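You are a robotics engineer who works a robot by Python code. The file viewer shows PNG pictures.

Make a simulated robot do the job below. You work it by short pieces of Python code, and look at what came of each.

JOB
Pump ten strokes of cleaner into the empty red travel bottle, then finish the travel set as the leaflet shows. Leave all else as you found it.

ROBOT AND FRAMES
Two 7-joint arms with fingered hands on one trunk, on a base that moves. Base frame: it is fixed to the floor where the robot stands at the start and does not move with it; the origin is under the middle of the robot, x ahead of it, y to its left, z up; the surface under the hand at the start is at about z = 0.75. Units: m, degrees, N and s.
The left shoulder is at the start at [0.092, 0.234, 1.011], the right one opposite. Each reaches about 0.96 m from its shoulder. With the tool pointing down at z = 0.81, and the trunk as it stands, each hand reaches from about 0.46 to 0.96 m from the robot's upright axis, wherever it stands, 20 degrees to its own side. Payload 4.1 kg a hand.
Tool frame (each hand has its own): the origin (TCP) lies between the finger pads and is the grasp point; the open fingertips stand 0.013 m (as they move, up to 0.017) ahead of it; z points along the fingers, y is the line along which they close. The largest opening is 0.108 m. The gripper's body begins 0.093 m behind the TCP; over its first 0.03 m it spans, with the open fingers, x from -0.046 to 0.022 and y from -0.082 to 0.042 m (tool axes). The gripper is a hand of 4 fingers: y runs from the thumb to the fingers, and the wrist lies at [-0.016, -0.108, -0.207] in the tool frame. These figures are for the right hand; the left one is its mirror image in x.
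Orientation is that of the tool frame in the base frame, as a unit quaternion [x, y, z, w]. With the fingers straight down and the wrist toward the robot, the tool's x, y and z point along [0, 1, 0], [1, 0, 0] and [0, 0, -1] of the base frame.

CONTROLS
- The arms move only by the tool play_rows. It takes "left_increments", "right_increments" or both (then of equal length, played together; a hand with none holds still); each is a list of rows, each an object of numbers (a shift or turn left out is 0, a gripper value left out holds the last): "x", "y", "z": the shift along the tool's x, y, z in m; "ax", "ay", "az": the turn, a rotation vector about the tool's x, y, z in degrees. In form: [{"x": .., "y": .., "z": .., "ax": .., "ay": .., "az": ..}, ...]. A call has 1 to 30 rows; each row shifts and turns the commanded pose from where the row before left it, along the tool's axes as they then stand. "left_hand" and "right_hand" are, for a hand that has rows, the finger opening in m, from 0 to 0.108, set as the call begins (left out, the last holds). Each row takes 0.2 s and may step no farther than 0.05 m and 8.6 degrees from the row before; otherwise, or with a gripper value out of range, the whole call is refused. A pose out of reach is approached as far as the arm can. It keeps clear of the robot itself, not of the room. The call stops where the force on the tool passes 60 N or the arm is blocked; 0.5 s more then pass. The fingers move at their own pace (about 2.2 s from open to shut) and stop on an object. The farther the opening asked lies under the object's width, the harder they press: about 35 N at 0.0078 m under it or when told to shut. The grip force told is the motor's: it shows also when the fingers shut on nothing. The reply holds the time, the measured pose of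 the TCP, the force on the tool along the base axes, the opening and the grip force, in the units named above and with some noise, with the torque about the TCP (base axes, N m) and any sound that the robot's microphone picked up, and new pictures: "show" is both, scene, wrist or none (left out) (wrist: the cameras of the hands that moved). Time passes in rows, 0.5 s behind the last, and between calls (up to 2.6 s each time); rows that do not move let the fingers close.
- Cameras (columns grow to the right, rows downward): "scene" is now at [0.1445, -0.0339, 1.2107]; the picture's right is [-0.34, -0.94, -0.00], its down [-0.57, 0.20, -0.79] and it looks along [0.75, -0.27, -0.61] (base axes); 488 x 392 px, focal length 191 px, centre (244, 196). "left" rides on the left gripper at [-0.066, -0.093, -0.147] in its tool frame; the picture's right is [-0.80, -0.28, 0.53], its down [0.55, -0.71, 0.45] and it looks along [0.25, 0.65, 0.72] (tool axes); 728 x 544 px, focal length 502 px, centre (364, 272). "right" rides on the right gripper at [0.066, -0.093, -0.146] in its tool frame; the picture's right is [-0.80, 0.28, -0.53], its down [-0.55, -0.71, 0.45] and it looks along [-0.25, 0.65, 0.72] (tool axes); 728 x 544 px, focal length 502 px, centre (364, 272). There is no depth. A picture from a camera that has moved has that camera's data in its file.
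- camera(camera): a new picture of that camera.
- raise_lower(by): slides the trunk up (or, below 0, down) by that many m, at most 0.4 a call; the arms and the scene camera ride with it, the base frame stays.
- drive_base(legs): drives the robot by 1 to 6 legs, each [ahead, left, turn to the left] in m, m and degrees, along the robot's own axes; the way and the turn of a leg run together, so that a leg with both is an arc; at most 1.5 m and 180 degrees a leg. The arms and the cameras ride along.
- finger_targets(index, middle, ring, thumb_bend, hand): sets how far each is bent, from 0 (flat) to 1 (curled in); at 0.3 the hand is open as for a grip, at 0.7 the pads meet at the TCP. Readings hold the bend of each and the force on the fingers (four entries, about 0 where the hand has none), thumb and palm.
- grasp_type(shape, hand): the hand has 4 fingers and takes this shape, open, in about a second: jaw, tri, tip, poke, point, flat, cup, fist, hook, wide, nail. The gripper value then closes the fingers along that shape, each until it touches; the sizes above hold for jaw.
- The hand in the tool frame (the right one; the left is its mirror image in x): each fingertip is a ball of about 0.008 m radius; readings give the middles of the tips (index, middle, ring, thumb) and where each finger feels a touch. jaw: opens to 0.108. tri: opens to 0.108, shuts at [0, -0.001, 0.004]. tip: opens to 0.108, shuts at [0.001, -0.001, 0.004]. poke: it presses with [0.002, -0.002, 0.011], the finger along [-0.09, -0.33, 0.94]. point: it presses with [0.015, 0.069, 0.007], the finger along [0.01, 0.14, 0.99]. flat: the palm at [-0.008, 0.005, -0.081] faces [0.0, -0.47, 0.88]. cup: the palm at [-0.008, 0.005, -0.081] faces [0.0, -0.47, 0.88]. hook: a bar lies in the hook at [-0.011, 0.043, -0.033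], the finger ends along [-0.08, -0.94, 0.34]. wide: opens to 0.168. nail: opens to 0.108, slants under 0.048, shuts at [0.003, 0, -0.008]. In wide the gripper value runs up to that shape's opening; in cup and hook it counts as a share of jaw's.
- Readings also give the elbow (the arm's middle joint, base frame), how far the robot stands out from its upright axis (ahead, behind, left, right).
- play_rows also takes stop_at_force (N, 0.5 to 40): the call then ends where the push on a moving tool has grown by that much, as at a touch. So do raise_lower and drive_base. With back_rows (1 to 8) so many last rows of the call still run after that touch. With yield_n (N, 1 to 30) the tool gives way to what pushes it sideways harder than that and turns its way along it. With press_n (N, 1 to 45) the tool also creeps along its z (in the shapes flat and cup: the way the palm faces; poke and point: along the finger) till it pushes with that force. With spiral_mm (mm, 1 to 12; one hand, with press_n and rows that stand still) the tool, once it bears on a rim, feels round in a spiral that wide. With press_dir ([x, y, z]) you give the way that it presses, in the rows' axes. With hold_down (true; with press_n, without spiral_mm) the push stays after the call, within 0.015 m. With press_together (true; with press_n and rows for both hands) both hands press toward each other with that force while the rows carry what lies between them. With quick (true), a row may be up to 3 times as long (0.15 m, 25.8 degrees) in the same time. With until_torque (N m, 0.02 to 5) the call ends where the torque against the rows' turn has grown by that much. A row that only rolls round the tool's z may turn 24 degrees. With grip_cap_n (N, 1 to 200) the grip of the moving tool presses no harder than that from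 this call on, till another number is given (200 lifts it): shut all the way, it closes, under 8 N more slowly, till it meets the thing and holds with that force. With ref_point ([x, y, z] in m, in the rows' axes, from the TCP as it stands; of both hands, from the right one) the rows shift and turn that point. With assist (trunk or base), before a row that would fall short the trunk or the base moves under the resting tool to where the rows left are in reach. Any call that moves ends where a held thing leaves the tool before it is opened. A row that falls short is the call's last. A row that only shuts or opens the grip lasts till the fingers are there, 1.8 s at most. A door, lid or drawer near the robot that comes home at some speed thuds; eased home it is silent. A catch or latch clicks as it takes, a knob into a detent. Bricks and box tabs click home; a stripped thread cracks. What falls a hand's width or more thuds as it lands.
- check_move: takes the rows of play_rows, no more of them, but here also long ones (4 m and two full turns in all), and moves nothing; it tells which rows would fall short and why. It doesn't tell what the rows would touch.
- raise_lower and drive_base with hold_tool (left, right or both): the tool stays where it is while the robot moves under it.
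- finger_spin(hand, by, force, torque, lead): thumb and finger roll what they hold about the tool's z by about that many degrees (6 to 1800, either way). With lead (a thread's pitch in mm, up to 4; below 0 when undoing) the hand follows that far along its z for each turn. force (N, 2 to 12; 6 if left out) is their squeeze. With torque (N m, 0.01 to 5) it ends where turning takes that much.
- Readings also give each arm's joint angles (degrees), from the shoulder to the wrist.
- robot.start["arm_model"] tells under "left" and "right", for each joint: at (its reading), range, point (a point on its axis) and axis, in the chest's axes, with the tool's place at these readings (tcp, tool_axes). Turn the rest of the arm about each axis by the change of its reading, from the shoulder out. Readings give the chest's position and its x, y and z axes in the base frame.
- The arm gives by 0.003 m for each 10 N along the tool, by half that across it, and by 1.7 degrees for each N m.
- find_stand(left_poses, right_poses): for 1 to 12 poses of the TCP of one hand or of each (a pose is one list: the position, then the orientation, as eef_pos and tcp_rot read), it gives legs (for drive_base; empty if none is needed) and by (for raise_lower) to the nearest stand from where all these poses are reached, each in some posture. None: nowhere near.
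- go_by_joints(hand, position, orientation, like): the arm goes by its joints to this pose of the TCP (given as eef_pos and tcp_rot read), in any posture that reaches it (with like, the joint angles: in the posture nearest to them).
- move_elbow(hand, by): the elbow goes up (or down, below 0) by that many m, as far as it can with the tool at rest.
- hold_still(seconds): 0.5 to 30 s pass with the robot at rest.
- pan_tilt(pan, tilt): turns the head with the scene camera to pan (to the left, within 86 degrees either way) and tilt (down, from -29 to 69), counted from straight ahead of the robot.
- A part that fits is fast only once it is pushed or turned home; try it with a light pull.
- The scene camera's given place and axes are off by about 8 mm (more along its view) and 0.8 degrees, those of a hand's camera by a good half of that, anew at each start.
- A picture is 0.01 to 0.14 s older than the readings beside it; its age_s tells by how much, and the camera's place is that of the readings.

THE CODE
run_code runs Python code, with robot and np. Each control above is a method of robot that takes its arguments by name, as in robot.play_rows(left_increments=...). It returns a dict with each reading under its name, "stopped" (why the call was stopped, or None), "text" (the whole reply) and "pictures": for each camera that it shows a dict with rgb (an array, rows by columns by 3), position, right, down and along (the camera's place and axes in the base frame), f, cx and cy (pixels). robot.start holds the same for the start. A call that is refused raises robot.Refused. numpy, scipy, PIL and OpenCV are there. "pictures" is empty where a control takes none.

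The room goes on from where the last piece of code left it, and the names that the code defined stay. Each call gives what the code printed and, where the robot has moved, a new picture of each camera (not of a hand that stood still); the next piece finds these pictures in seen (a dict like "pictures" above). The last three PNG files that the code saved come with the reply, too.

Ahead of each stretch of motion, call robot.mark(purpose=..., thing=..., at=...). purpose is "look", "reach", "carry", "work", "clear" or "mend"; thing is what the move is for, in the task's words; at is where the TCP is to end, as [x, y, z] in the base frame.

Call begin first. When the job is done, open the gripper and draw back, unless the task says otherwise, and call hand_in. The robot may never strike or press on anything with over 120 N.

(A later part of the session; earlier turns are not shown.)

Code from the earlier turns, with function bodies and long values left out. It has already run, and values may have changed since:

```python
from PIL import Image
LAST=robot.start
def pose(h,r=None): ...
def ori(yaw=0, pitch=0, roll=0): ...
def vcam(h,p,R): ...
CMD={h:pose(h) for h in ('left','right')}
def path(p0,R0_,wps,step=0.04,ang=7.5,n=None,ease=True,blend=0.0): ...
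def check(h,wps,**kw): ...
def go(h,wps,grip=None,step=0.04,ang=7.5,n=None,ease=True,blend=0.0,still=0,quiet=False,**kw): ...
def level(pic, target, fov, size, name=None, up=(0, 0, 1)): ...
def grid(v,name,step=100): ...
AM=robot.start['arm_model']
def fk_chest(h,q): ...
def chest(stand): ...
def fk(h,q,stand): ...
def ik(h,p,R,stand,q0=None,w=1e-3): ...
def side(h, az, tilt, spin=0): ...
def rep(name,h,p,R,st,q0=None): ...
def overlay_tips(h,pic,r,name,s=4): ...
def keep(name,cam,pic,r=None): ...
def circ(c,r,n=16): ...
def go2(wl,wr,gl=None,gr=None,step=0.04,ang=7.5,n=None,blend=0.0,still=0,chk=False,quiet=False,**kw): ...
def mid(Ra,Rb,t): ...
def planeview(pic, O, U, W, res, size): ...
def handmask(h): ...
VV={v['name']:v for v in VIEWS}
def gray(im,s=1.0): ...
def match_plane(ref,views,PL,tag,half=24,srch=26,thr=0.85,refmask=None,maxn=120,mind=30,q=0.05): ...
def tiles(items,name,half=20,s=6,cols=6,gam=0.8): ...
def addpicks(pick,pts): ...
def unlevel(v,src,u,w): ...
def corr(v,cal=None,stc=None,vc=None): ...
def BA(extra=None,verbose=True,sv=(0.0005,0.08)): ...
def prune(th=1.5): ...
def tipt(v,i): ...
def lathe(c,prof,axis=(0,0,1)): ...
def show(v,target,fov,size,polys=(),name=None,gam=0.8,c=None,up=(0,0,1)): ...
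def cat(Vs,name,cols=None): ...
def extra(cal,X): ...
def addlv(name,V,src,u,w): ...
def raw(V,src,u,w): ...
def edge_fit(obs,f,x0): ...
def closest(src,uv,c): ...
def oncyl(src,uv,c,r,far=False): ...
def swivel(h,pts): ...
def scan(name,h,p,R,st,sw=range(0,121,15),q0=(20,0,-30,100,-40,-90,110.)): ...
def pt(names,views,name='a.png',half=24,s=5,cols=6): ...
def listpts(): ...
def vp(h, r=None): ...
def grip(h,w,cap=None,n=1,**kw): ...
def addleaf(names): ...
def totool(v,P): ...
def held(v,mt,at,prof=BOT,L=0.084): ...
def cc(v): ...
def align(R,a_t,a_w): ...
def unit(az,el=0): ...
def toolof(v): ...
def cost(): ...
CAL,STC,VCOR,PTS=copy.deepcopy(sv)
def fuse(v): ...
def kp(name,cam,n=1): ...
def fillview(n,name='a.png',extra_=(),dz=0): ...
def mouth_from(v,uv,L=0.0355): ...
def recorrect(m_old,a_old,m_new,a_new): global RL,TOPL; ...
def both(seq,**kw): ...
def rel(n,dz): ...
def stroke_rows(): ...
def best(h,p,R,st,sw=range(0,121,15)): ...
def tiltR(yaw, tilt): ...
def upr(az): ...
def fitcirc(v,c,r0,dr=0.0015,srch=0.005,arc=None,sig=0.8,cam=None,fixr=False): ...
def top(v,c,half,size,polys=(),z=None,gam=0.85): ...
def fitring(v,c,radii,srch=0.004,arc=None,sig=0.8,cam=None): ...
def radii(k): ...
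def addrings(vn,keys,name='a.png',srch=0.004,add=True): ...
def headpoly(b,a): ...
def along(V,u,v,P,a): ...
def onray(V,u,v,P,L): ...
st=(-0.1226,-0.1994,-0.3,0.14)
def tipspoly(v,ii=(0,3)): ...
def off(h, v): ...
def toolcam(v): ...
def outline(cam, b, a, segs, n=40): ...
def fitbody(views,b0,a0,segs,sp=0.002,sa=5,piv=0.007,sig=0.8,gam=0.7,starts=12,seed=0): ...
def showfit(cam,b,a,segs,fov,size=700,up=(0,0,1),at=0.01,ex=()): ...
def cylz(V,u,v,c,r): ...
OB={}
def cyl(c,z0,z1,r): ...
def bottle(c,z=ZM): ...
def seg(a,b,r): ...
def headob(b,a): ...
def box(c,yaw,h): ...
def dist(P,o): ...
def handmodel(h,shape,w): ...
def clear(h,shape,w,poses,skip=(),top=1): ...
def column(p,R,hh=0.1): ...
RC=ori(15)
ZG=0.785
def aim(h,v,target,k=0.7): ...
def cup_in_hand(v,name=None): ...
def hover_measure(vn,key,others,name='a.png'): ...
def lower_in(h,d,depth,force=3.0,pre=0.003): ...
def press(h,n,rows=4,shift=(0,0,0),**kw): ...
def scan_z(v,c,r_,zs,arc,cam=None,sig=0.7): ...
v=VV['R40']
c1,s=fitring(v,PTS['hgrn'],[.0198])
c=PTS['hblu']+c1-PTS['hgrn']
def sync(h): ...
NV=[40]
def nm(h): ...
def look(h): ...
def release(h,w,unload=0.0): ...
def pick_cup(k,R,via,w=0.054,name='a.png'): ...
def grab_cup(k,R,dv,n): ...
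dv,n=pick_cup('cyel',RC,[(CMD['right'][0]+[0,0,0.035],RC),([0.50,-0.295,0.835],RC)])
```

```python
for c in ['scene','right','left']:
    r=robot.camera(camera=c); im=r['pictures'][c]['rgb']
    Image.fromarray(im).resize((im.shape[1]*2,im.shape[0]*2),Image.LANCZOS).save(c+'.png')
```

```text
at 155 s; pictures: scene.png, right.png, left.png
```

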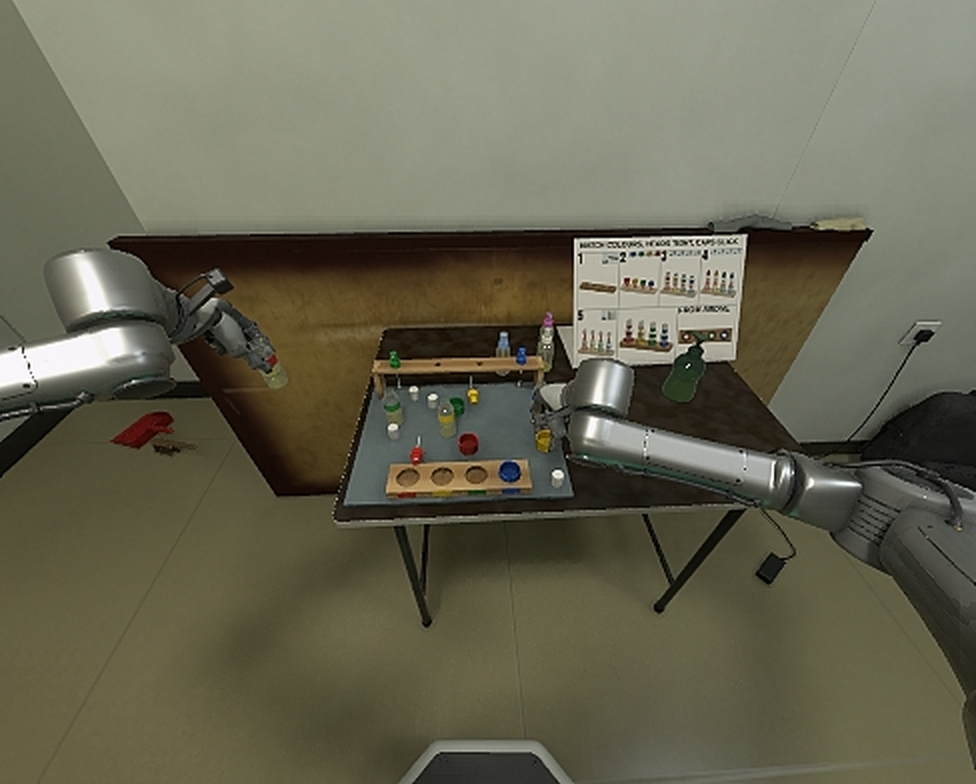

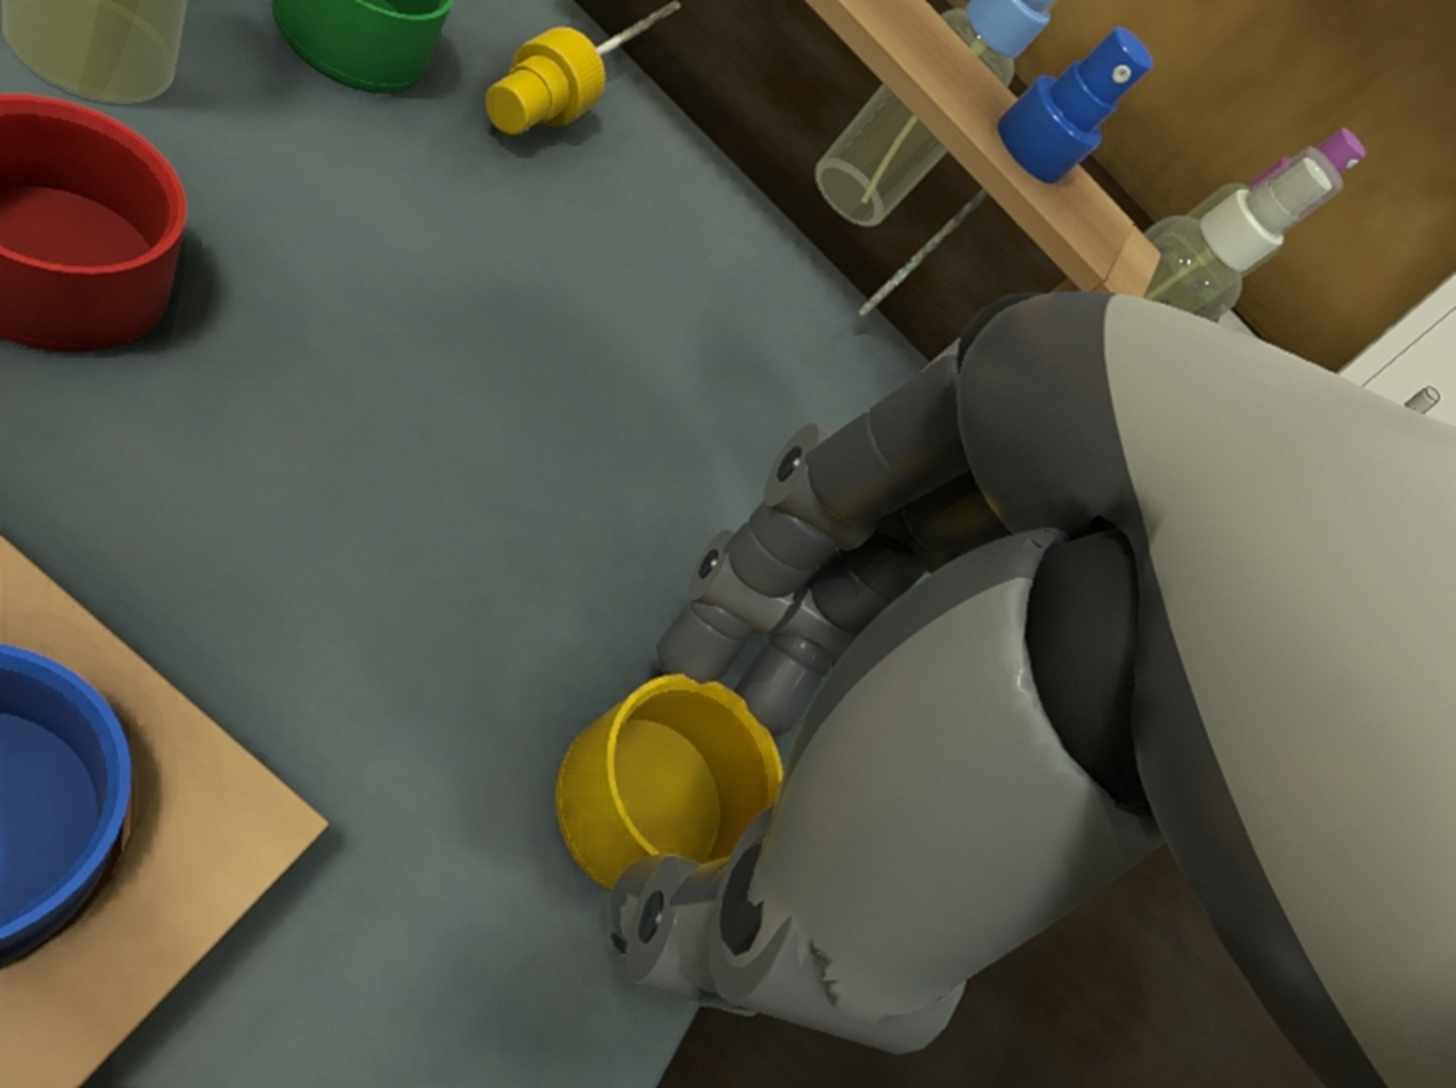

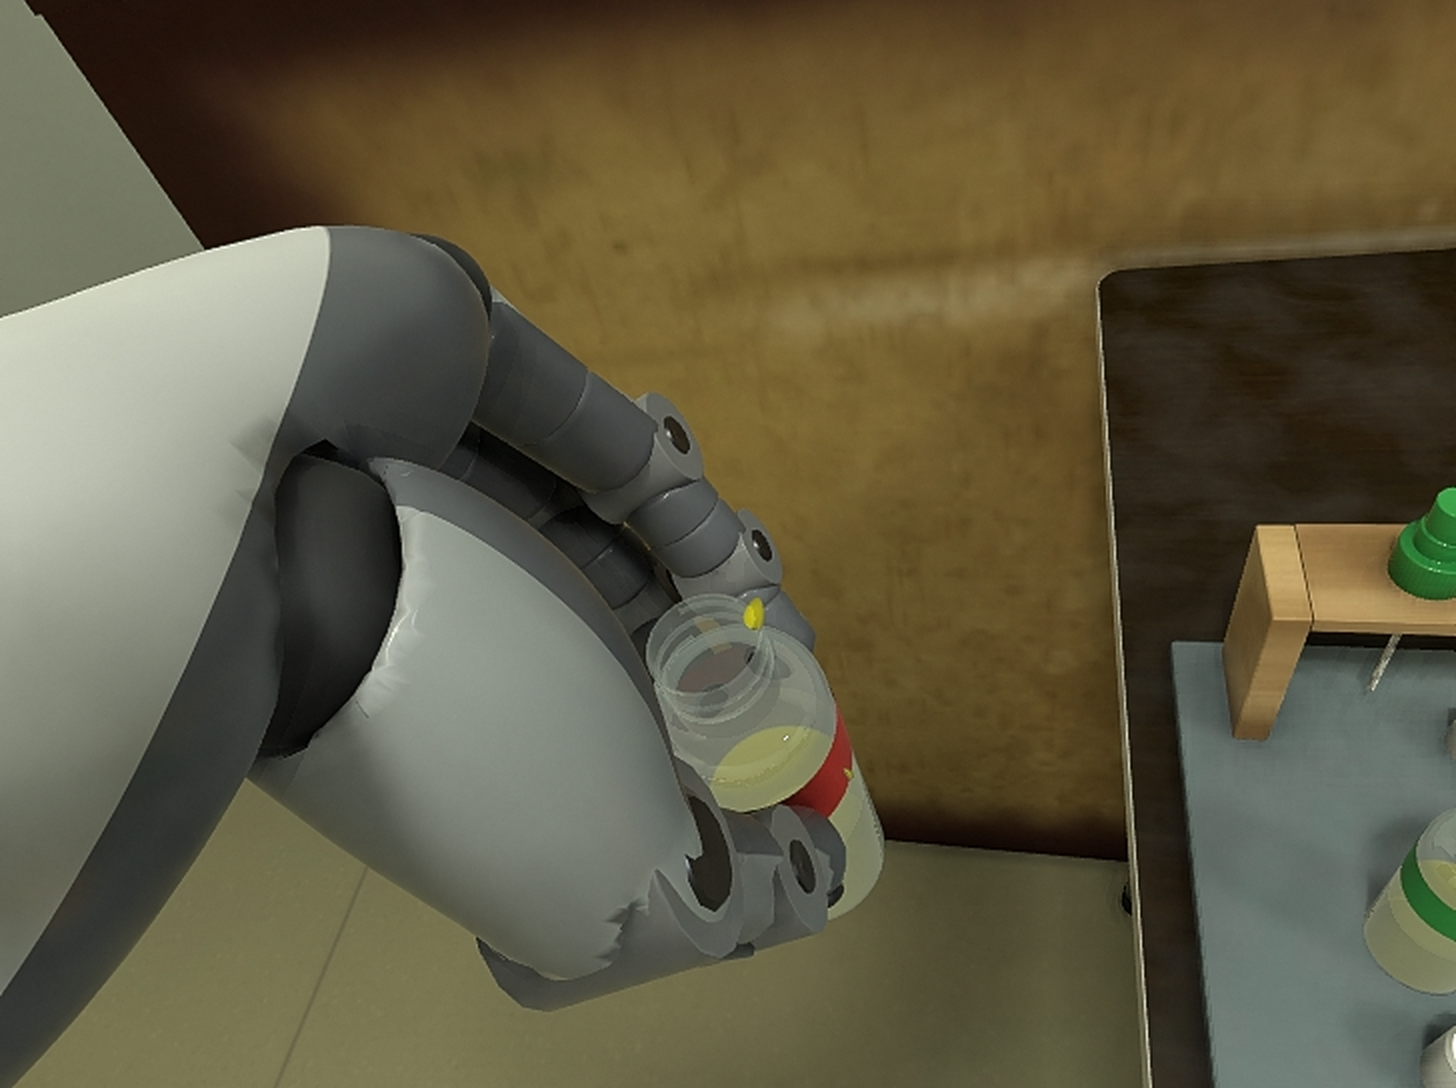

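```python
hp=PTS['hyel'];p0=CMD['right'][0]
hov=np.array([hp[0]+0.001,hp[1],0.811])
wps=[(p0+[-0.005,0.005,0.04],RC),(np.array([hp[0]+0.01,hp[1]-0.02,0.835]),RC),(hov,RC)]
print(clear('right','tri',0.04,path(*CMD['right'],wps,step=0.008,ang=3,blend=2)[2:],skip=('cyel',),top=3))
print(clear('right','tri',0.054,[(np.array([hp[0],hp[1],0.793]),RC)],skip=('cyel',),top=3))
check('right',wps)
robot.mark(purpose='carry',thing='yellow cup',at=[hp[0],hp[1],0.793])
r=go('right',wps,blend=0.6,still=1)
n=look('right');d,a=hover_measure(n,'hyel',['hred','hyel'])
```

```text
20.0:holder/index 26.2:cblu/thumb 28.3:Hred/index
2.3:holder/index 20.6:Hred/index 21.0:mat/index
8 every row is in reach
right fingertips at the last pose, as now bent (base frame): [[0.451, -0.106, 0.808], [0.457, -0.123, 0.808], [0.433, -0.148, 0.877], [0.408, -0.129, 0.81]]
right p [ 0.4335 -0.1215  0.8122] z [-0.007 -0.002 -1.   ] y [ 0.966  0.258 -0.007] F [0.5, -0.4, -0.2] T [0.01, 0.02, -0.04] w 0.0315 g 8.3 ff [3.2, 3.5, 0.1, 0.0, 6.6, 0.1] J [56.2, 21.3, -70.5, 114.4, 24.1, -92.9, 77.9]
   left_touch : [[-0.0075, 0.0129, 0.0025], [0.007, 0.0143, 0.0053], None, [0.0007, -0.0159, 0.0033]]
   right_touch : [[0.0067, 0.0166, 0.0045], [-0.007, 0.0167, 0.0045], None, [-0.0031, -0.0188, 0.0026]]
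   right joints allow a turn about the tool's z of : [90.0, -240.0]
   err mm [ 0.4 -2.3  1.2] deg [-0.13  0.39 -0.05]
   hred [0.6 0.2 0. ] 7.1
   hyel [0.4 0.6 0. ] 4.0
fit [ 0.57 -0.18 -0.25  1.42  0.53] -28.03 [-28. -28. -28. -28. -28.]
   cup bottom [ 0.433  -0.1222  0.7878] axis [-0.0068  0.0256  0.9996] in tool [-0.0009 -0.0005  0.0252] to pocket mm [-0.4  3.4 -8.8]
at 157 s; pictures: scene, right, a.png
```

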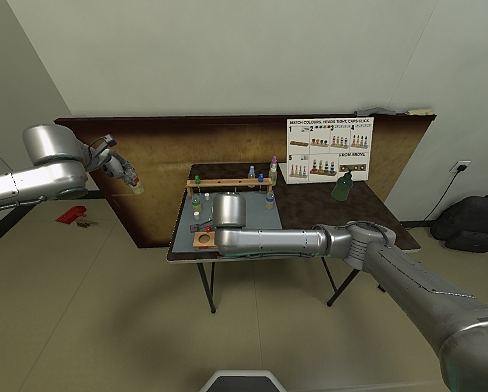

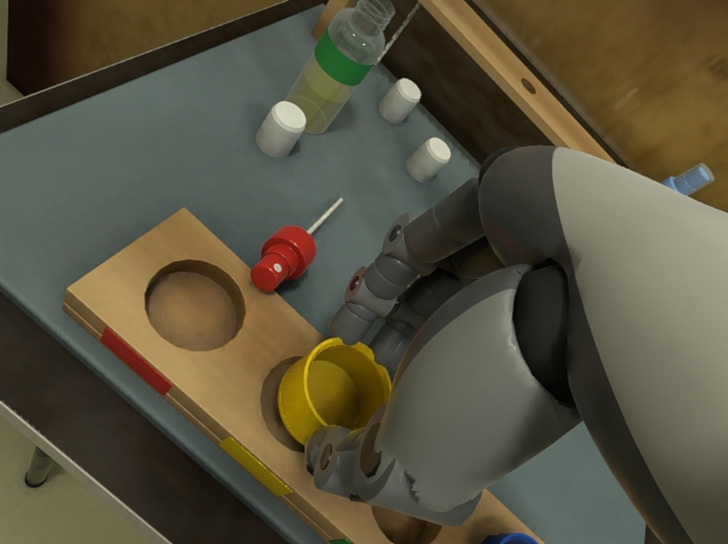

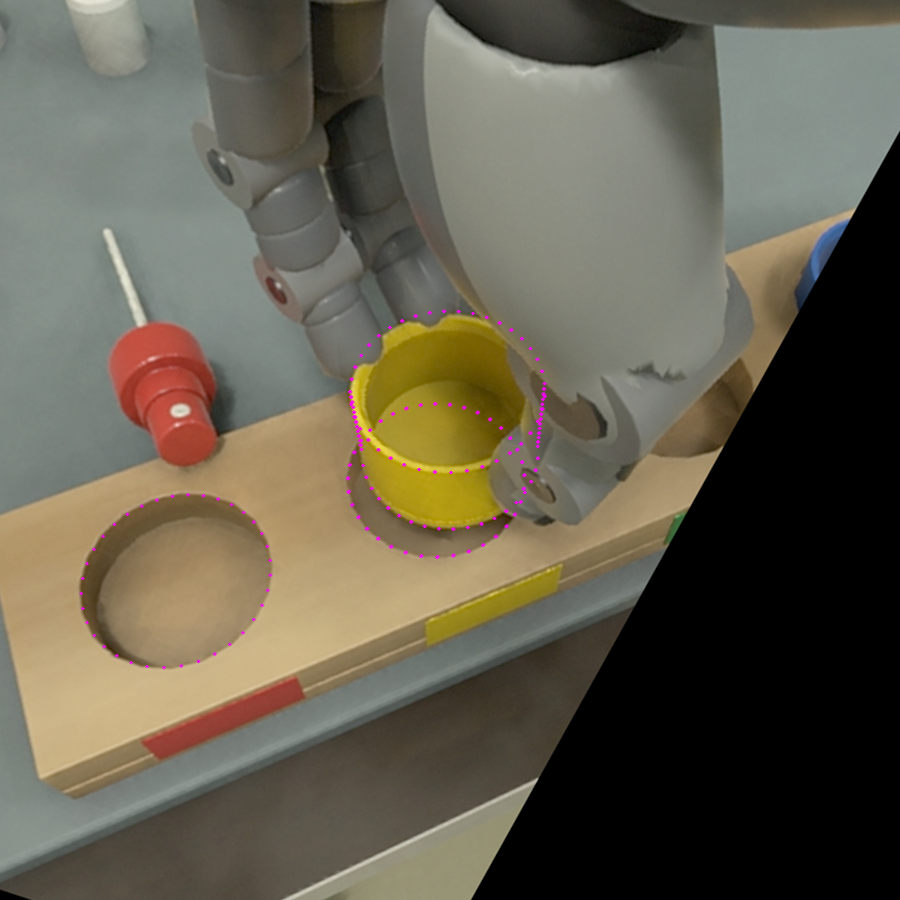

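```python
r=lower_in('right',d-np.array([0,0.0005,0]),0.0135)
n=look('right');cat([show(VV[n],PTS['hyel'],50,800)],'a.png')
```

```text
STOPPED: stopped in row 6 (right hand): the force on the tool changed by as much as was asked; the commanded pose now lies on the row's line, as far along as the tool got
right p [ 0.4326 -0.1183  0.794 ] z [-0.005 -0.004 -1.   ] y [ 0.966  0.258 -0.006] F [-0.2, -0.6, 2.4] T [0.0, 0.0, -0.01] w 0.03 g 7.3 ff [3.8, 5.1, 0.1, 0.1, 7.1, 0.0] J [55.3, 20.8, -72.4, 112.8, 22.4, -91.0, 78.5]
   left_touch : [[-0.0066, 0.0129, 0.0032], [0.0071, 0.014, 0.0045], None, [0.0009, -0.0158, 0.0042]]
   right_touch : [[0.0067, 0.0163, 0.0038], [-0.0067, 0.0176, 0.0041], None, [-0.0024, -0.0194, 0.0028]]
   right joints allow a turn about the tool's z of : [90.0, -240.0]
   stopped in row 6 (right hand) : the force on the tool changed by as much as was asked; the commanded pose now lies on the row's line, as far along as the tool got
   err mm [-0.2 -1.9  5.3] deg [-0.2   0.3  -0.05]
   sunk below rim mm 9.5
at 159 s; pictures: scene, right, a.png
```

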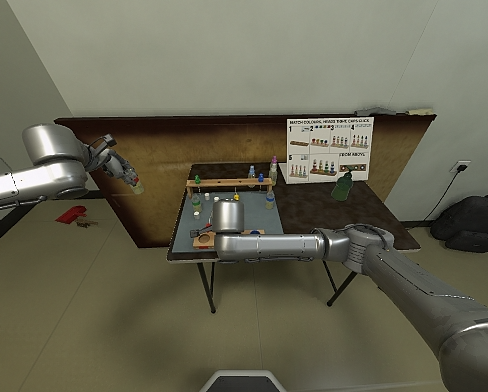

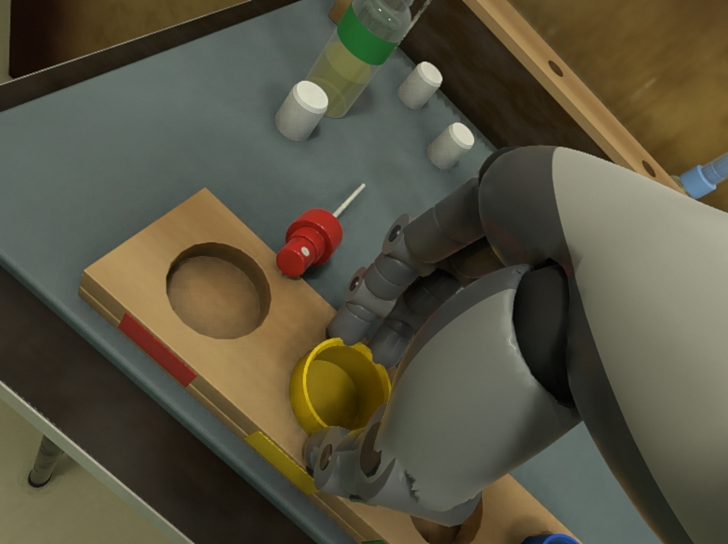

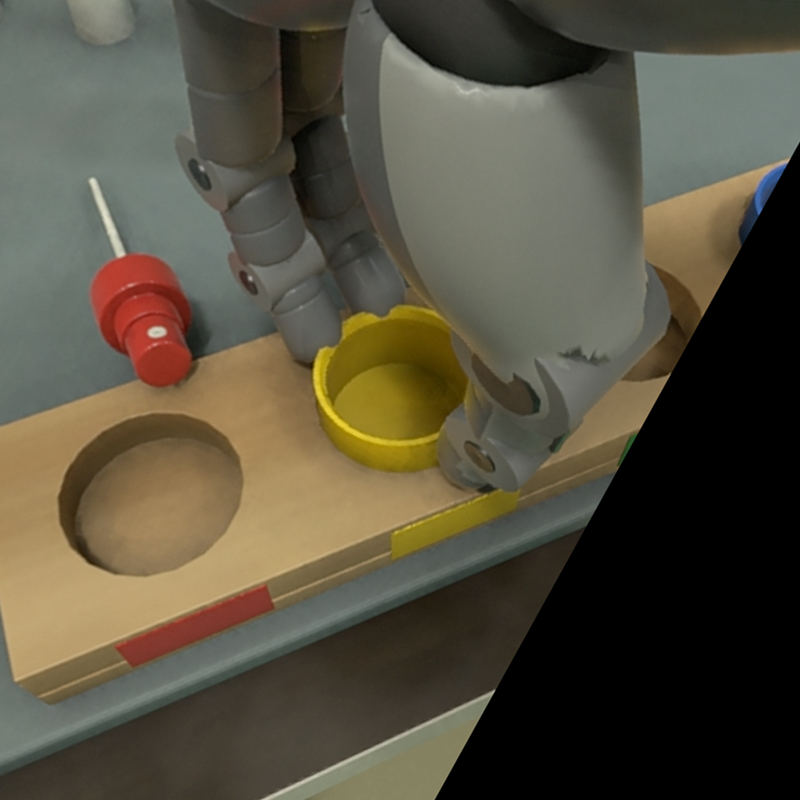

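```python
print(OB['cblu'],OB['cyel'])
OB['cyel']=[cyl(PTS['hyel'][:2],0.0191,0.768,0.792)] if False else OB['cyel']
for yaw in [-50,-40,-25,-10,0,15,30,50,70,90,110,126]:
    c=PTS['cred'];R=ori(yaw)
    a=clear('right','tri',0.052,[(np.array([c[0],c[1],ZG+dz]),R) for dz in (0,0.015,0.03,0.05)],skip=('cred','cyel','mat'),top=2)
    c=PTS['hred']
    b=clear('right','tri',0.048,[(np.array([c[0],c[1],0.793+dz]),R) for dz in (0,0.015,0.03)],skip=('cred','cyel','holder','mat'),top=2)
    print(yaw,a,'|',b)
```

```text
[('cyl', array([ 0.4383, -0.2392]), 0.767, 0.792, 0.0191)] [('cyl', array([ 0.5193, -0.313 ]), 0.76, 0.784, 0.0191)]
-50 17.6:holder/thumb 23.0:table/index | -2.3:Hred/index 31.0:table/index
-40 13.5:holder/thumb 23.0:table/index | -7.2:Hred/index 31.0:table/index
-25 8.8:holder/thumb 23.0:table/index | -9.9:Hred/index 31.0:table/index
-10 6.3:holder/thumb 14.9:byel/index | -5.7:Hred/middle 31.0:table/index
0 5.8:holder/thumb 8.6:byel/index | -9.6:Hred/middle 31.0:table/index
15 0.7:byel/index 7.0:holder/thumb | -7.6:Hred/middle 31.0:table/index
30 -3.0:byel/index 10.4:holder/thumb | -0.0:Hred/middle 31.0:table/index
50 -1.5:byel/middle 17.8:holder/thumb | 10.5:Hred/middle 31.0:table/index
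70 -2.3:byel/ring 23.0:table/index | 20.4:Hred/middle 31.0:table/index
90 -7.4:byel/ring 23.0:table/index | 23.1:Hred/thumb 31.0:table/index
110 0.6:byel/ring 21.1:holder/index | 13.8:Hred/thumb 31.0:table/index
126 7.0:byel/ring 13.6:holder/index | 5.9:Hred/thumb 31.0:table/index
at 159 s; pictures: none, as the robot has not moved
```

```python
OB['cyel']=[cyl(PTS['hyel'],0.767,0.792,0.0191)]
robot.mark(purpose='clear',thing='yellow cup',at=(CMD['right'][0]+[0,0,0.03]).tolist())
release('right',0.054,0.001)
p0=CMD['right'][0];RR_=ori(-8)
dv,n=pick_cup('cred',RR_,[(p0+[0.002,0,0.03],RC)])
```

```text
10.9:byel/index 17.3:cyel/thumb 20.7:cred/middle
right p [ 0.5113 -0.1626  0.8164] z [-0.003  0.    -1.   ] y [ 0.991 -0.134 -0.003] F [0.0, -0.2, 0.0] T [-0.01, 0.05, 0.03] w 0.0532 g 0.0 ff [0.0, 0.1, 0.1, 0.0, 0.0, 0.0] J [57.5, 19.4, -65.6, 102.3, 23.2, -99.0, 87.7]
   left_touch : [[-0.0072, 0.0136, 0.0037], [0.0068, 0.0142, 0.0045], None, [0.0011, -0.0162, 0.0032]]
   right joints allow a turn about the tool's z of : [80.0, -240.0]
   err mm [-0.7 -0.1  1.4] deg [0.01 0.16 0.3 ]
cup seen at [-0.6  0.2  0. ] 4.362339220421068
at 162 s; pictures: scene, right, a.png
```

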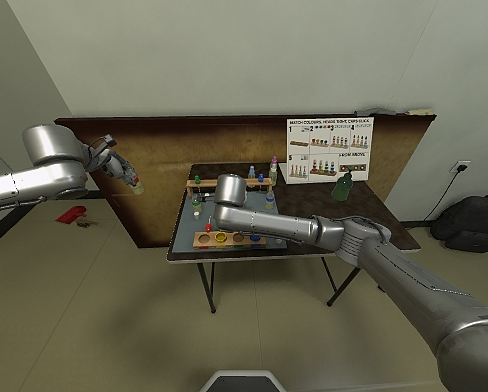

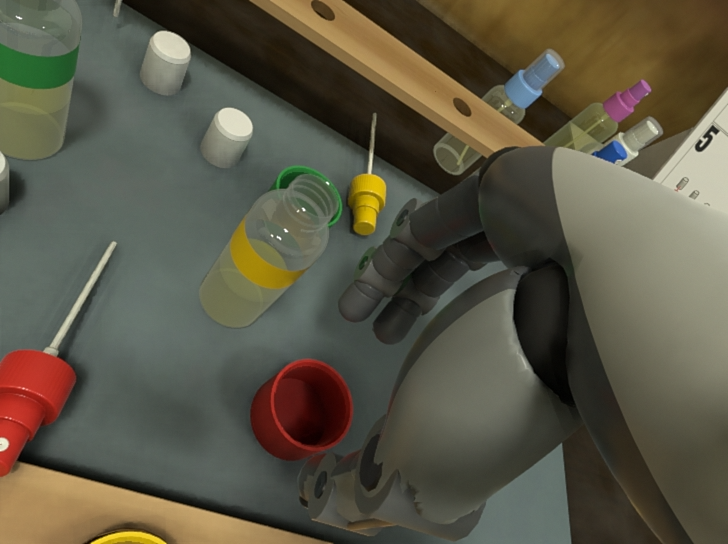

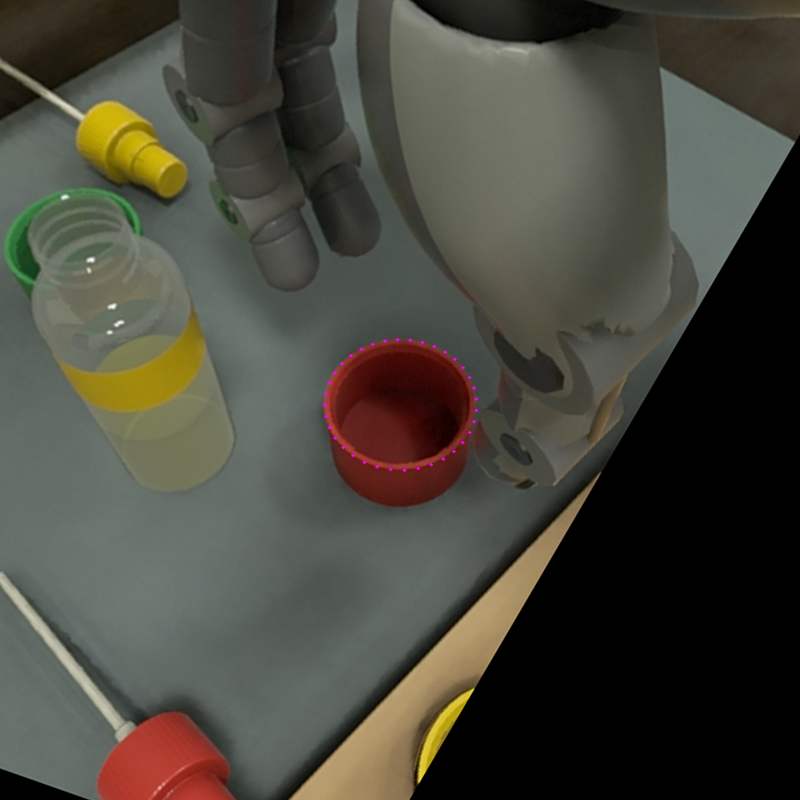

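```python
r=grab_cup('cred',RR_,dv,n)
hp=PTS['hred'];p0=CMD['right'][0];RP=ori(58)
hov=np.array([hp[0],hp[1],0.811])
wps=[(p0+[-0.005,0.0,0.045],RR_),(np.array([hp[0]+0.005,hp[1]-0.012,0.838]),RP),(hov,RP)]
print(clear('right','tri',0.04,path(*CMD['right'],wps,step=0.008,ang=3,blend=2)[2:],skip=('cred',),top=4))
print(clear('right','tri',0.05,[(np.array([hp[0],hp[1],0.793]),RP)],skip=('cred',),top=4))
check('right',wps)
```

```text
right p [ 0.5126 -0.1622  0.7859] z [ 0.001 -0.002 -1.   ] y [ 0.991 -0.134  0.002] F [-0.5, 0.0, 0.1] T [0.0, -0.01, 0.01] w 0.0302 g 5.8 ff [2.8, 3.4, 0.1, 0.1, 5.7, 0.1] J [55.4, 18.9, -67.4, 99.5, 20.8, -95.8, 87.9]
   left_mean force : [0.25, -0.07, -0.34]
   left_touch : [[-0.007, 0.0129, 0.0024], [0.0069, 0.0136, 0.0053], None, [0.0013, -0.0159, 0.0032]]
   right_mean force : [0.17, -0.16, 0.09]
   right_touch : [[0.007, 0.0174, 0.0041], [-0.0064, 0.017, 0.0041], None, [-0.0017, -0.0189, 0.0029]]
   right joints allow a turn about the tool's z of : [90.0, -180.0]
   tips [[0.009, 0.0219, 0.0037], [-0.0086, 0.0222, 0.0045], [-0.0265, -0.0075, -0.0655], [-0.0021, -0.026, 0.0026]]
12.2:byel/index 17.4:cyel/thumb 19.6:Hred/middle 20.0:holder/index
2.0:holder/index 9.1:cyel/thumb 15.3:Hred/middle 21.0:mat/index
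12 every row is in reach
right fingertips at the last pose, as now bent (base frame): [[0.432, -0.035, 0.808], [0.448, -0.045, 0.808], [0.447, -0.08, 0.878], [0.416, -0.082, 0.809]]
at 166 s; pictures: scene, right
```

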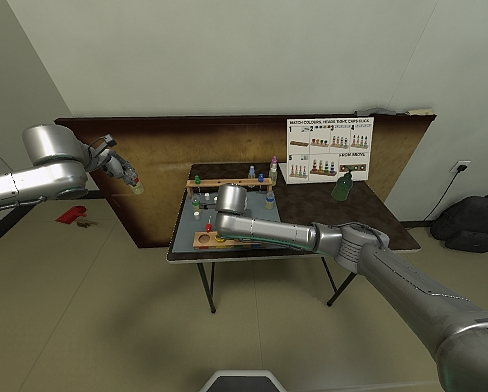

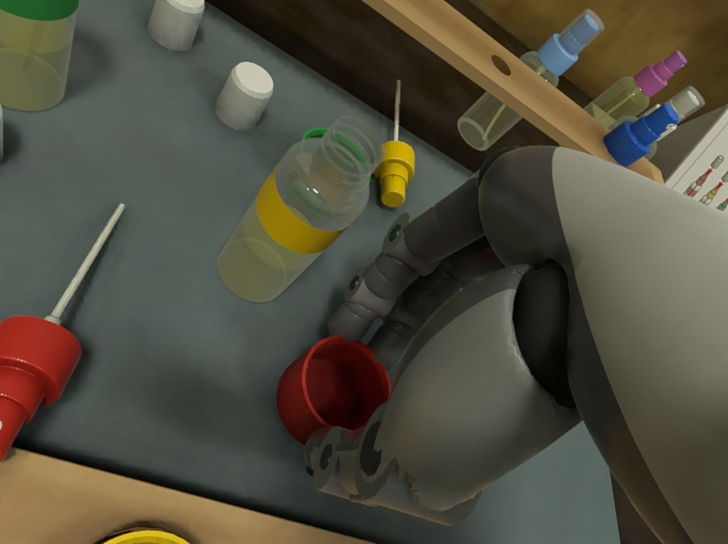

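```python
robot.mark(purpose='carry',thing='red cup',at=[hp[0],hp[1],0.793])
r=go('right',wps,blend=0.6,still=1)
n=look('right');d,a=hover_measure(n,'hred',['hred'])
```

```text
right p [ 0.4288 -0.058   0.8115] z [ 0.  0. -1.] y [0.531 0.848 0.   ] F [1.0, 0.7, -0.1] T [0.0, 0.0, 0.02] w 0.0295 g 6.1 ff [2.6, 2.4, 0.1, 0.0, 5.0, 0.0] J [62.3, 22.6, -71.5, 108.3, 42.9, -64.9, 39.6]
   left_touch : [[-0.0068, 0.0128, 0.0034], [0.0074, 0.0136, 0.0049], None, [0.0011, -0.0158, 0.0024]]
   right_touch : [[0.0068, 0.0169, 0.0032], [-0.0059, 0.0161, 0.0044], None, [-0.0022, -0.0193, 0.0031]]
   right joints allow a turn about the tool's z of : [130.0, -200.0]
   err mm [-0.3  1.1  0.5] deg [ 0.    0.   -0.05]
   hred [1.  0.3 0. ] 4.0
fit [-0.03  0.85 -0.51  0.17  0.65] -24.47 [-24.5 -24.5 -24.5 -24.5 -24.5]
   cup bottom [ 0.4283 -0.0578  0.7864] axis [-0.011   0.0041  0.9999] in tool [ 0.0002 -0.0002  0.0255] to pocket mm [ 1.7 -1.  -7.7]
at 169 s; pictures: scene, right, a.png
```

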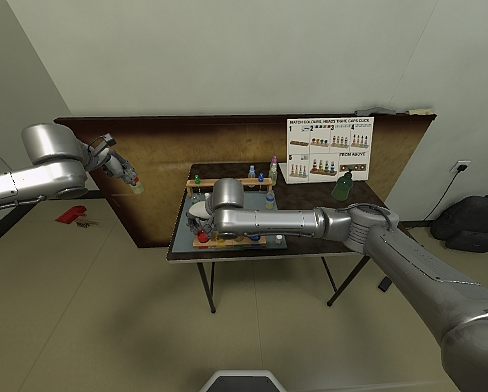

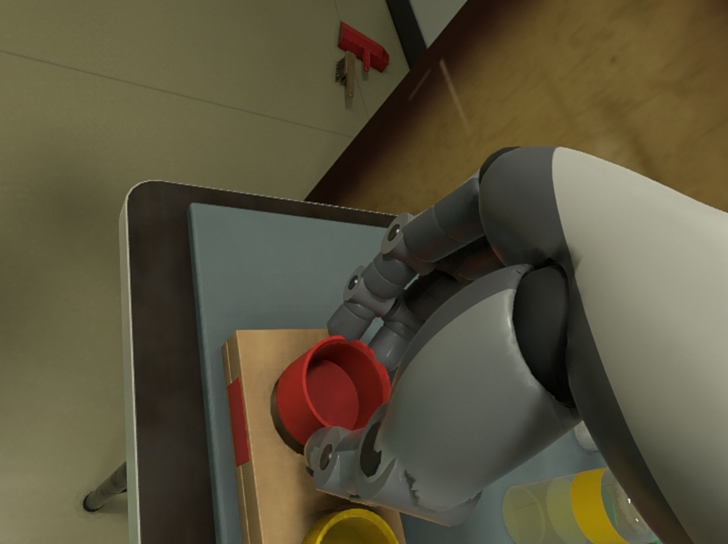

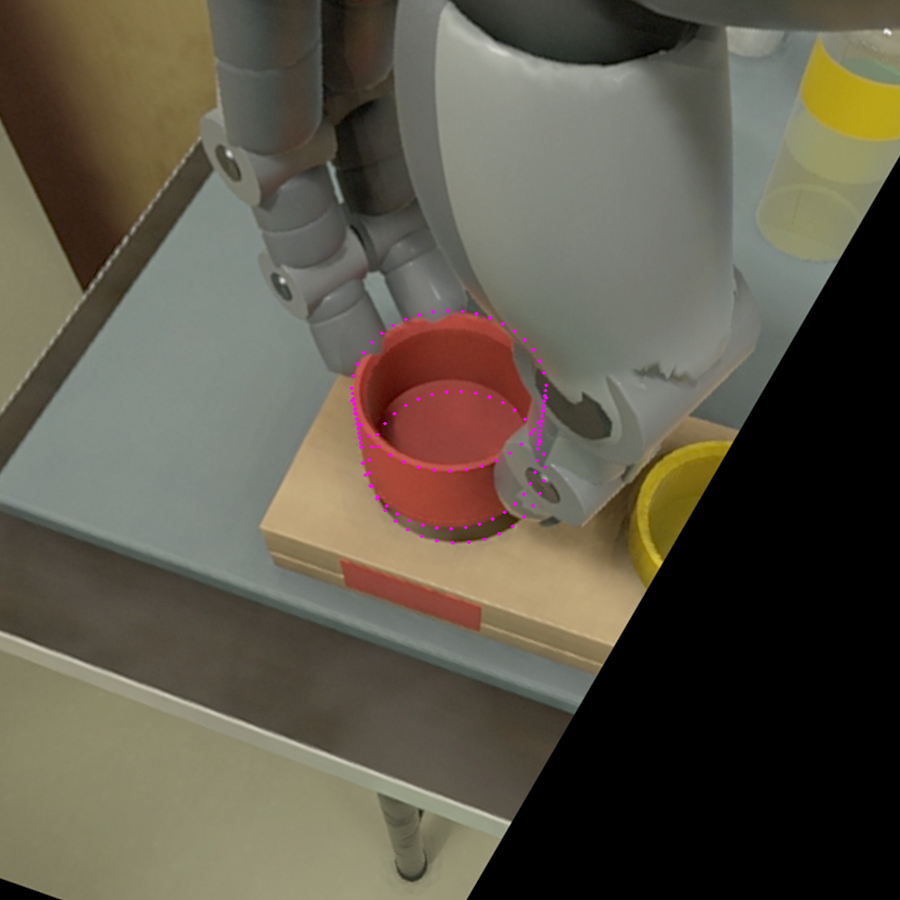

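```python
r=lower_in('right',d*np.array([0.85,0.85,1]),0.0135)
n=look('right');cat([show(VV[n],PTS['hred'],50,800)],'a.png')
OB['cred']=[cyl(PTS['hred'],0.767,0.792,0.0191)]
c=PTS['cgrn']
for yaw in [100,110,120,126,135,145,160,-40,-55,-70]:
    R=ori(yaw)
    print(yaw,clear('right','tri',0.046,[(np.array([c[0],c[1],ZG+dz]),R) for dz in (0,0.01,0.02,0.03,0.05,0.07)],skip=('cgrn','mat','table'),top=3))
c=PTS['hgrn']
for yaw in [0,15,30,45,60,75,90,126]:
    R=ori(yaw)
    print(yaw,clear('right','tri',0.048,[(np.array([c[0],c[1],0.793+dz]),R) for dz in (0,0.01,0.02)],skip=('cgrn','mat','table','holder'),top=3))
```

```text
STOPPED: stopped in row 6 (right hand): the force on the tool changed by as much as was asked; the commanded pose now lies on the row's line, as far along as the tool got
right p [ 0.4303 -0.0586  0.792 ] z [ 0.002 -0.001 -1.   ] y [0.531 0.848 0.001] F [-0.6, -0.7, 0.6] T [0.04, -0.02, 0.0] w 0.0302 g 7.0 ff [3.6, 3.3, 0.2, 0.0, 6.4, 0.1] J [60.7, 22.2, -72.4, 106.7, 41.3, -63.2, 38.7]
   left_touch : [[-0.0076, 0.0131, 0.0036], [0.0074, 0.0135, 0.0053], None, [0.0004, -0.0152, 0.0021]]
   right_touch : [[0.0069, 0.0172, 0.0043], [-0.0063, 0.0158, 0.004], None, [-0.0021, -0.019, 0.0026]]
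   right joints allow a turn about the tool's z of : [80.0, -190.0]
   stopped in row 6 (right hand) : the force on the tool changed by as much as was asked; the commanded pose now lies on the row's line, as far along as the tool got
   err mm [-0.2  1.4  2.2] deg [-0.03 -0.11 -0.05]
   sunk below rim mm 11.3
100 1.9:Hyel/thumb 2.5:cap2/middle 8.0:rack/ring
110 0.7:Hyel/thumb 6.2:cap2/middle 8.8:rack/ring
120 1.8:Hyel/thumb 9.8:rack/ring 11.2:byel/index
126 2.9:Hyel/thumb 7.9:byel/index 10.9:rack/ring
135 3.3:Hyel/thumb 3.8:byel/index 6.8:rack/thumb
145 0.7:byel/index 1.7:rack/thumb 5.1:Hyel/thumb
160 -4.3:rack/thumb 0.5:byel/index 10.7:Hyel/thumb
-40 -0.2:Hyel/middle 2.4:rack/index 7.1:byel/thumb
-55 -0.5:Hyel/middle 7.9:rack/index 16.9:byel/thumb
-70 0.8:Hyel/index 15.0:rack/index 15.4:byel/ring
0 27.5:cblu/ring 34.7:cyel/index 72.3:byel/index
15 26.1:cyel/index 30.1:cblu/ring 71.2:byel/index
30 17.3:cyel/index 24.5:cblu/thumb 72.3:byel/middle
45 9.0:cyel/index 16.2:cblu/thumb 65.7:cred/index
60 2.4:cyel/index 8.4:cblu/thumb 60.6:cred/index
75 -0.8:cyel/index 2.5:cblu/thumb 58.4:cred/index
90 0.2:cblu/thumb 0.9:cyel/index 59.4:cred/index
126 1.6:cyel/middle 11.0:cblu/thumb 56.4:cred/ring
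at 171 s; pictures: scene, right, a.png
```

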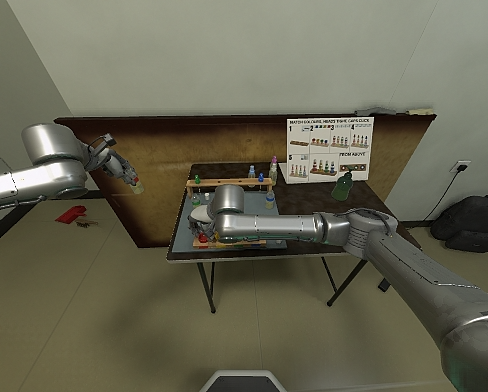

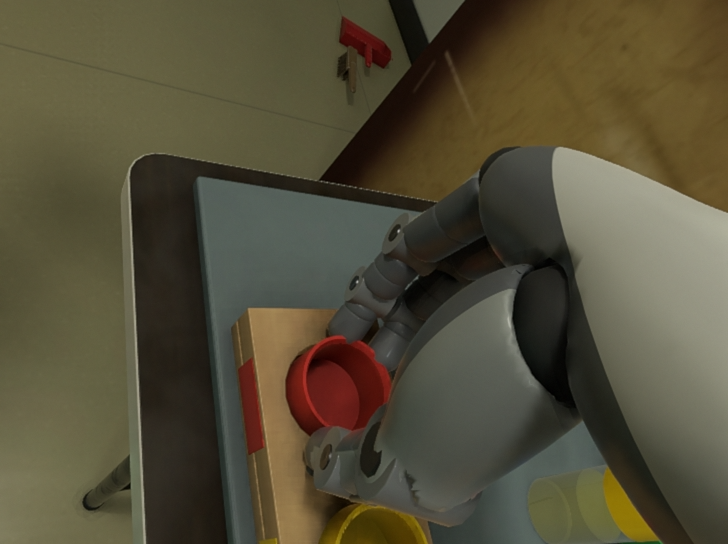

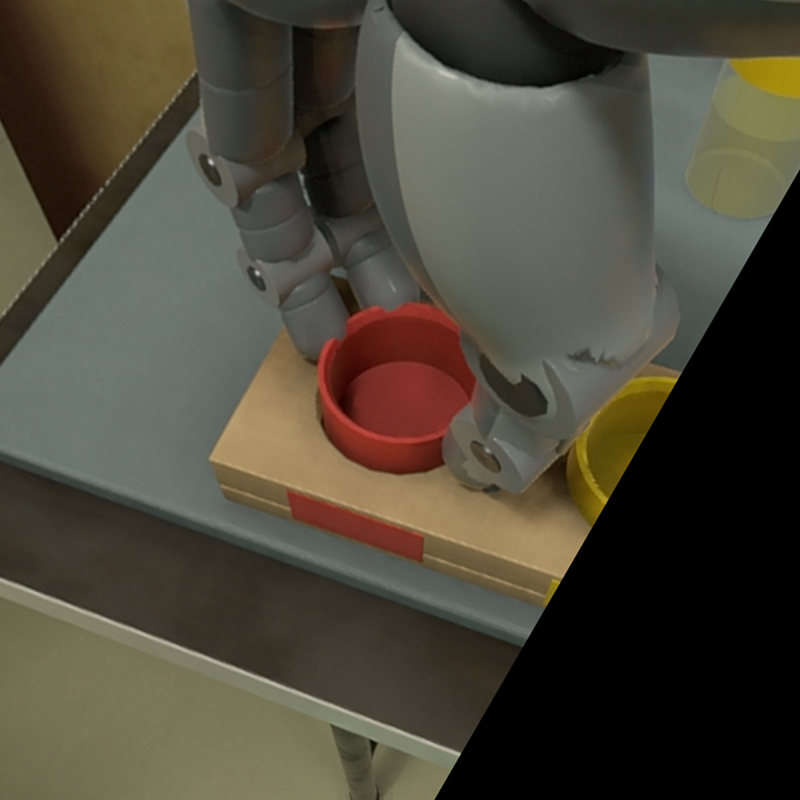

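```python
c=PTS['cgrn'];RG=ori(126);p0=CMD['right'][0];tgt=np.array([c[0],c[1],ZG])
wps=[(p0+[0.002,0,0.035],RP),(np.array([0.50,-0.085,0.872]),ori(85)),(np.array([c[0]-0.004,c[1],0.872]),RG),(tgt+[0,0,0.033],RG)]
P=path(*CMD['right'],wps,step=0.008,ang=3,blend=2)
print(clear('right','tri',0.048,P[4:],top=5))
r=check('right',wps+[(tgt,RG)])
print(r.keys())
```

```text
10.5:byel/index 15.5:rack/thumb 24.0:cred/thumb 25.1:cyel/thumb 25.2:cgrn/index
14 right hand would fall short: row 11, 12, 13 (row 11: the arm is stretched; short by 0.018 m and 6.0 degrees; no clear posture reaches the last pose from here; it does with the base 0.1 m ahead and 0.0 to the left and the trunk moved by -0.15; it does with the tool turned by [-5.0, -30.0, 0.0] degrees about the base axes; with assist the robot looks for a place from which the rows are in reach)
right fingertips at the last pose, as now bent (base frame): [[0.596, -0.119, 0.781], [0.612, -0.108, 0.781], [0.641, -0.119, 0.856], [0.633, -0.151, 0.782]]
dict_keys(['stopped', 'text', 'right hand would fall short', 'right fingertips at the last pose, as now bent (base frame)', 'pictures'])
at 171 s; pictures: scene
```

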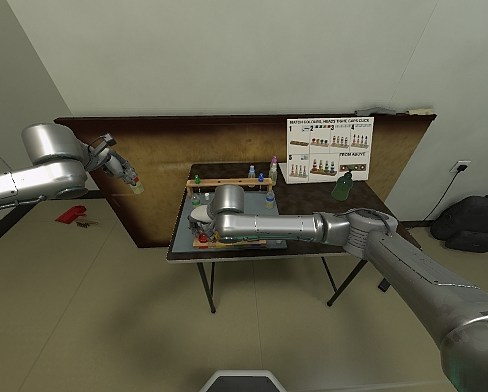

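```python
print(AM['right']['range'])
c=PTS['cgrn'];tgt=np.array([c[0],c[1],ZG])
q,e1,e2,mg,pts=ik('right',tgt,ori(126),st);print(q.round(0),e1,e2,mg,pts.round(3))
res=[]
for yaw in [100,108,116,124,132,140]:
  for t in [-10,0,10,15,20,25,30]:
    R=tiltR(yaw,t)
    cl=clear('right','tri',0.046,[(tgt+[0,0,dz],R) for dz in (0,0.01,0.02,0.03,0.05,0.07)],skip=('cgrn','mat','table'),top=2)
    q,e1,e2,mg,pts=ik('right',tgt,R,st)
    print(yaw,t,cl,'| err',round(e1*1000,1),round(e2,1),'mg',round(mg),q.round(0))
```

```text
[[-66.0, 170.0], [-23.0, 147.0], [-147.0, 147.0], [2.0, 144.0], [-164.0, 164.0], [-115.0, 115.0], [-172.0, 172.0]]
[ 80.   0. -44.  21.  91. -84. -97.] 0.01988716236644952 6.642106989152505 18.925747747397253 [[-0.052 -0.368  1.133]
 [-0.031 -0.436  1.15 ]
 [ 0.078 -0.41   1.122]
 [ 0.328 -0.323  1.072]
 [ 0.431 -0.291  1.049]
 [ 0.649 -0.222  1.001]
 [ 0.636 -0.194  0.956]]
100 -10 -1.0:rack/ring 1.8:cap2/middle | err 15.4 5.1 mg 19 [ 79.   1. -43.  21.  91. -79. -71.]
100 0 1.9:Hyel/thumb 2.5:cap2/middle | err 0.2 0.1 mg 20 [ 79.   1. -45.  22.  91. -75. -75.]
100 10 1.9:Hyel/thumb 2.8:cap2/middle | err 0.0 0.0 mg 39 [ 72.  16. -61.  56.  94. -60. -61.]
100 15 2.0:Hyel/thumb 2.7:cap2/middle | err 0.0 0.0 mg 42 [ 69.  19. -62.  64.  90. -55. -57.]
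100 20 2.1:Hyel/thumb 2.7:cap2/middle | err 0.0 0.0 mg 44 [ 67.  21. -63.  70.  83. -51. -54.]
100 25 -2.4:byel/index 2.2:Hyel/thumb | err 0.0 0.0 mg 46 [ 66.  23. -65.  76.  78. -46. -51.]
100 30 -7.5:byel/index 2.3:Hyel/thumb | err 0.0 0.0 mg 48 [ 65.  25. -68.  80.  72. -40. -47.]
108 -10 -1.0:rack/ring 0.6:Hyel/thumb | err 21.7 7.3 mg 19 [ 79.   1. -43.  21.  91. -81. -77.]
108 0 0.7:Hyel/thumb 5.4:cap2/middle | err 6.5 2.2 mg 19 [ 79.   1. -43.  21.  91. -78. -82.]
108 10 1.0:Hyel/thumb 5.5:cap2/middle | err 0.0 0.0 mg 35 [ 72.  12. -55.  48.  96. -67. -73.]
108 15 1.1:Hyel/thumb 5.2:byel/index | err 0.0 0.0 mg 40 [ 71.  17. -61.  57.  97. -60. -71.]
108 20 -0.3:byel/index 1.3:Hyel/thumb | err 0.0 0.0 mg 44 [ 71.  21. -65.  65.  95. -52. -69.]
108 25 -6.7:byel/index 1.5:Hyel/thumb | err 0.0 0.0 mg 46 [ 69.  23. -68.  71.  92. -46. -66.]
108 30 -12.3:byel/index 1.7:Hyel/thumb | err 0.0 0.0 mg 48 [ 67.  25. -68.  76.  86. -41. -64.]
116 -10 -0.2:rack/ring 0.8:Hyel/thumb | err 27.7 9.3 mg 19 [ 80.   0. -44.  21.  91. -84. -83.]
116 0 1.2:Hyel/thumb 9.1:cap2/middle | err 12.6 4.2 mg 19 [ 79.   1. -43.  21.  91. -81. -89.]
116 10 1.5:Hyel/thumb 5.6:byel/index | err 0.0 0.0 mg 30 [ 76.   7. -52.  34.  97. -74. -88.]
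116 15 1.1:byel/index 1.7:Hyel/thumb | err 0.0 0.0 mg 36 [ 73.  13. -58.  49. 100. -67. -83.]
116 20 -3.4:byel/index 1.9:Hyel/thumb | err 0.0 0.0 mg 41 [ 71.  18. -61.  58. 100. -60. -82.]
116 25 -7.8:byel/index 2.2:Hyel/thumb | err 0.0 0.0 mg 44 [ 70.  21. -64.  65. 100. -53. -81.]
116 30 -11.3:byel/index 2.4:Hyel/thumb | err 0.0 0.0 mg 46 [ 67.  23. -64.  70.  95. -48. -80.]
124 -10 1.3:rack/ring 2.1:Hyel/thumb | err 33.1 11.1 mg 19 [ 80.  -0. -46.  21.  91. -87. -89.]
124 0 2.5:Hyel/thumb 9.0:byel/index | err 18.5 6.2 mg 19 [ 80.   0. -44.  21.  91. -84. -95.]
124 10 2.4:byel/index 2.9:Hyel/thumb | err 4.2 1.4 mg 19 [  79.    1.  -42.   21.   91.  -81. -101.]
124 15 -1.8:byel/index 3.2:Hyel/thumb | err 0.0 0.0 mg 30 [ 75.   7. -51.  36.  99. -76. -97.]
124 20 -5.8:byel/index 3.4:Hyel/thumb | err 0.0 0.0 mg 37 [ 72.  14. -56.  49. 101. -68. -94.]
124 25 -9.5:byel/index 3.6:Hyel/thumb | err 0.0 0.0 mg 42 [ 72.  19. -64.  56. 108. -59. -95.]
124 30 -12.0:byel/index 3.8:Hyel/thumb | err 0.0 0.0 mg 45 [ 71.  22. -65.  63. 107. -53. -95.]
132 -10 1.7:rack/thumb 3.0:Hyel/thumb | err 38.1 12.8 mg 19 [ 81.  -1. -47.  21.  91. -89. -96.]
132 0 3.1:Hyel/thumb 5.0:byel/index | err 24.0 8.0 mg 19 [  80.   -0.  -45.   21.   91.  -86. -101.]
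132 10 -0.8:byel/index 3.3:Hyel/thumb | err 10.5 3.5 mg 19 [  79.    1.  -42.   21.   91.  -84. -108.]
132 15 -3.3:byel/index 3.4:Hyel/thumb | err 4.0 1.3 mg 19 [  79.    1.  -40.   21.   91.  -83. -111.]
132 20 -6.1:byel/index 3.5:Hyel/thumb | err 0.0 0.0 mg 30 [  75.    7.  -49.   34.   99.  -78. -108.]
132 25 -8.5:byel/index 3.7:Hyel/thumb | err 0.0 0.0 mg 35 [  70.   12.  -50.   47.   99.  -73. -106.]
132 30 -9.4:byel/index 3.8:Hyel/thumb | err 0.0 0.0 mg 40 [  69.   17.  -56.   54.  105.  -65. -107.]
140 -10 -1.8:rack/thumb 3.7:Hyel/thumb | err 42.4 14.2 mg 19 [  82.   -1.  -50.   21.   91.  -91. -102.]
140 0 2.0:byel/index 4.0:Hyel/thumb | err 29.1 9.7 mg 19 [  81.   -1.  -47.   21.   91.  -89. -108.]
140 10 -2.4:byel/index 4.3:Hyel/thumb | err 16.5 5.5 mg 19 [  80.    0.  -43.   21.   91.  -87. -114.]
140 15 -4.0:byel/index 4.5:Hyel/thumb | err 10.5 3.5 mg 19 [  79.    1.  -41.   21.   91.  -86. -117.]
140 20 -5.2:byel/index 4.6:Hyel/thumb | err 4.9 1.6 mg 19 [  78.    1.  -38.   21.   91.  -85. -121.]
140 25 -6.0:byel/index 4.8:Hyel/thumb | err 0.0 0.0 mg 25 [  76.    5.  -42.   27.   96.  -82. -122.]
140 30 -6.4:byel/index 5.0:Hyel/thumb | err 0.0 0.0 mg 19 [  80.   11. -120.   21.    1.   70.   29.]
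at 171 s; pictures: none, as the robot has not moved
```

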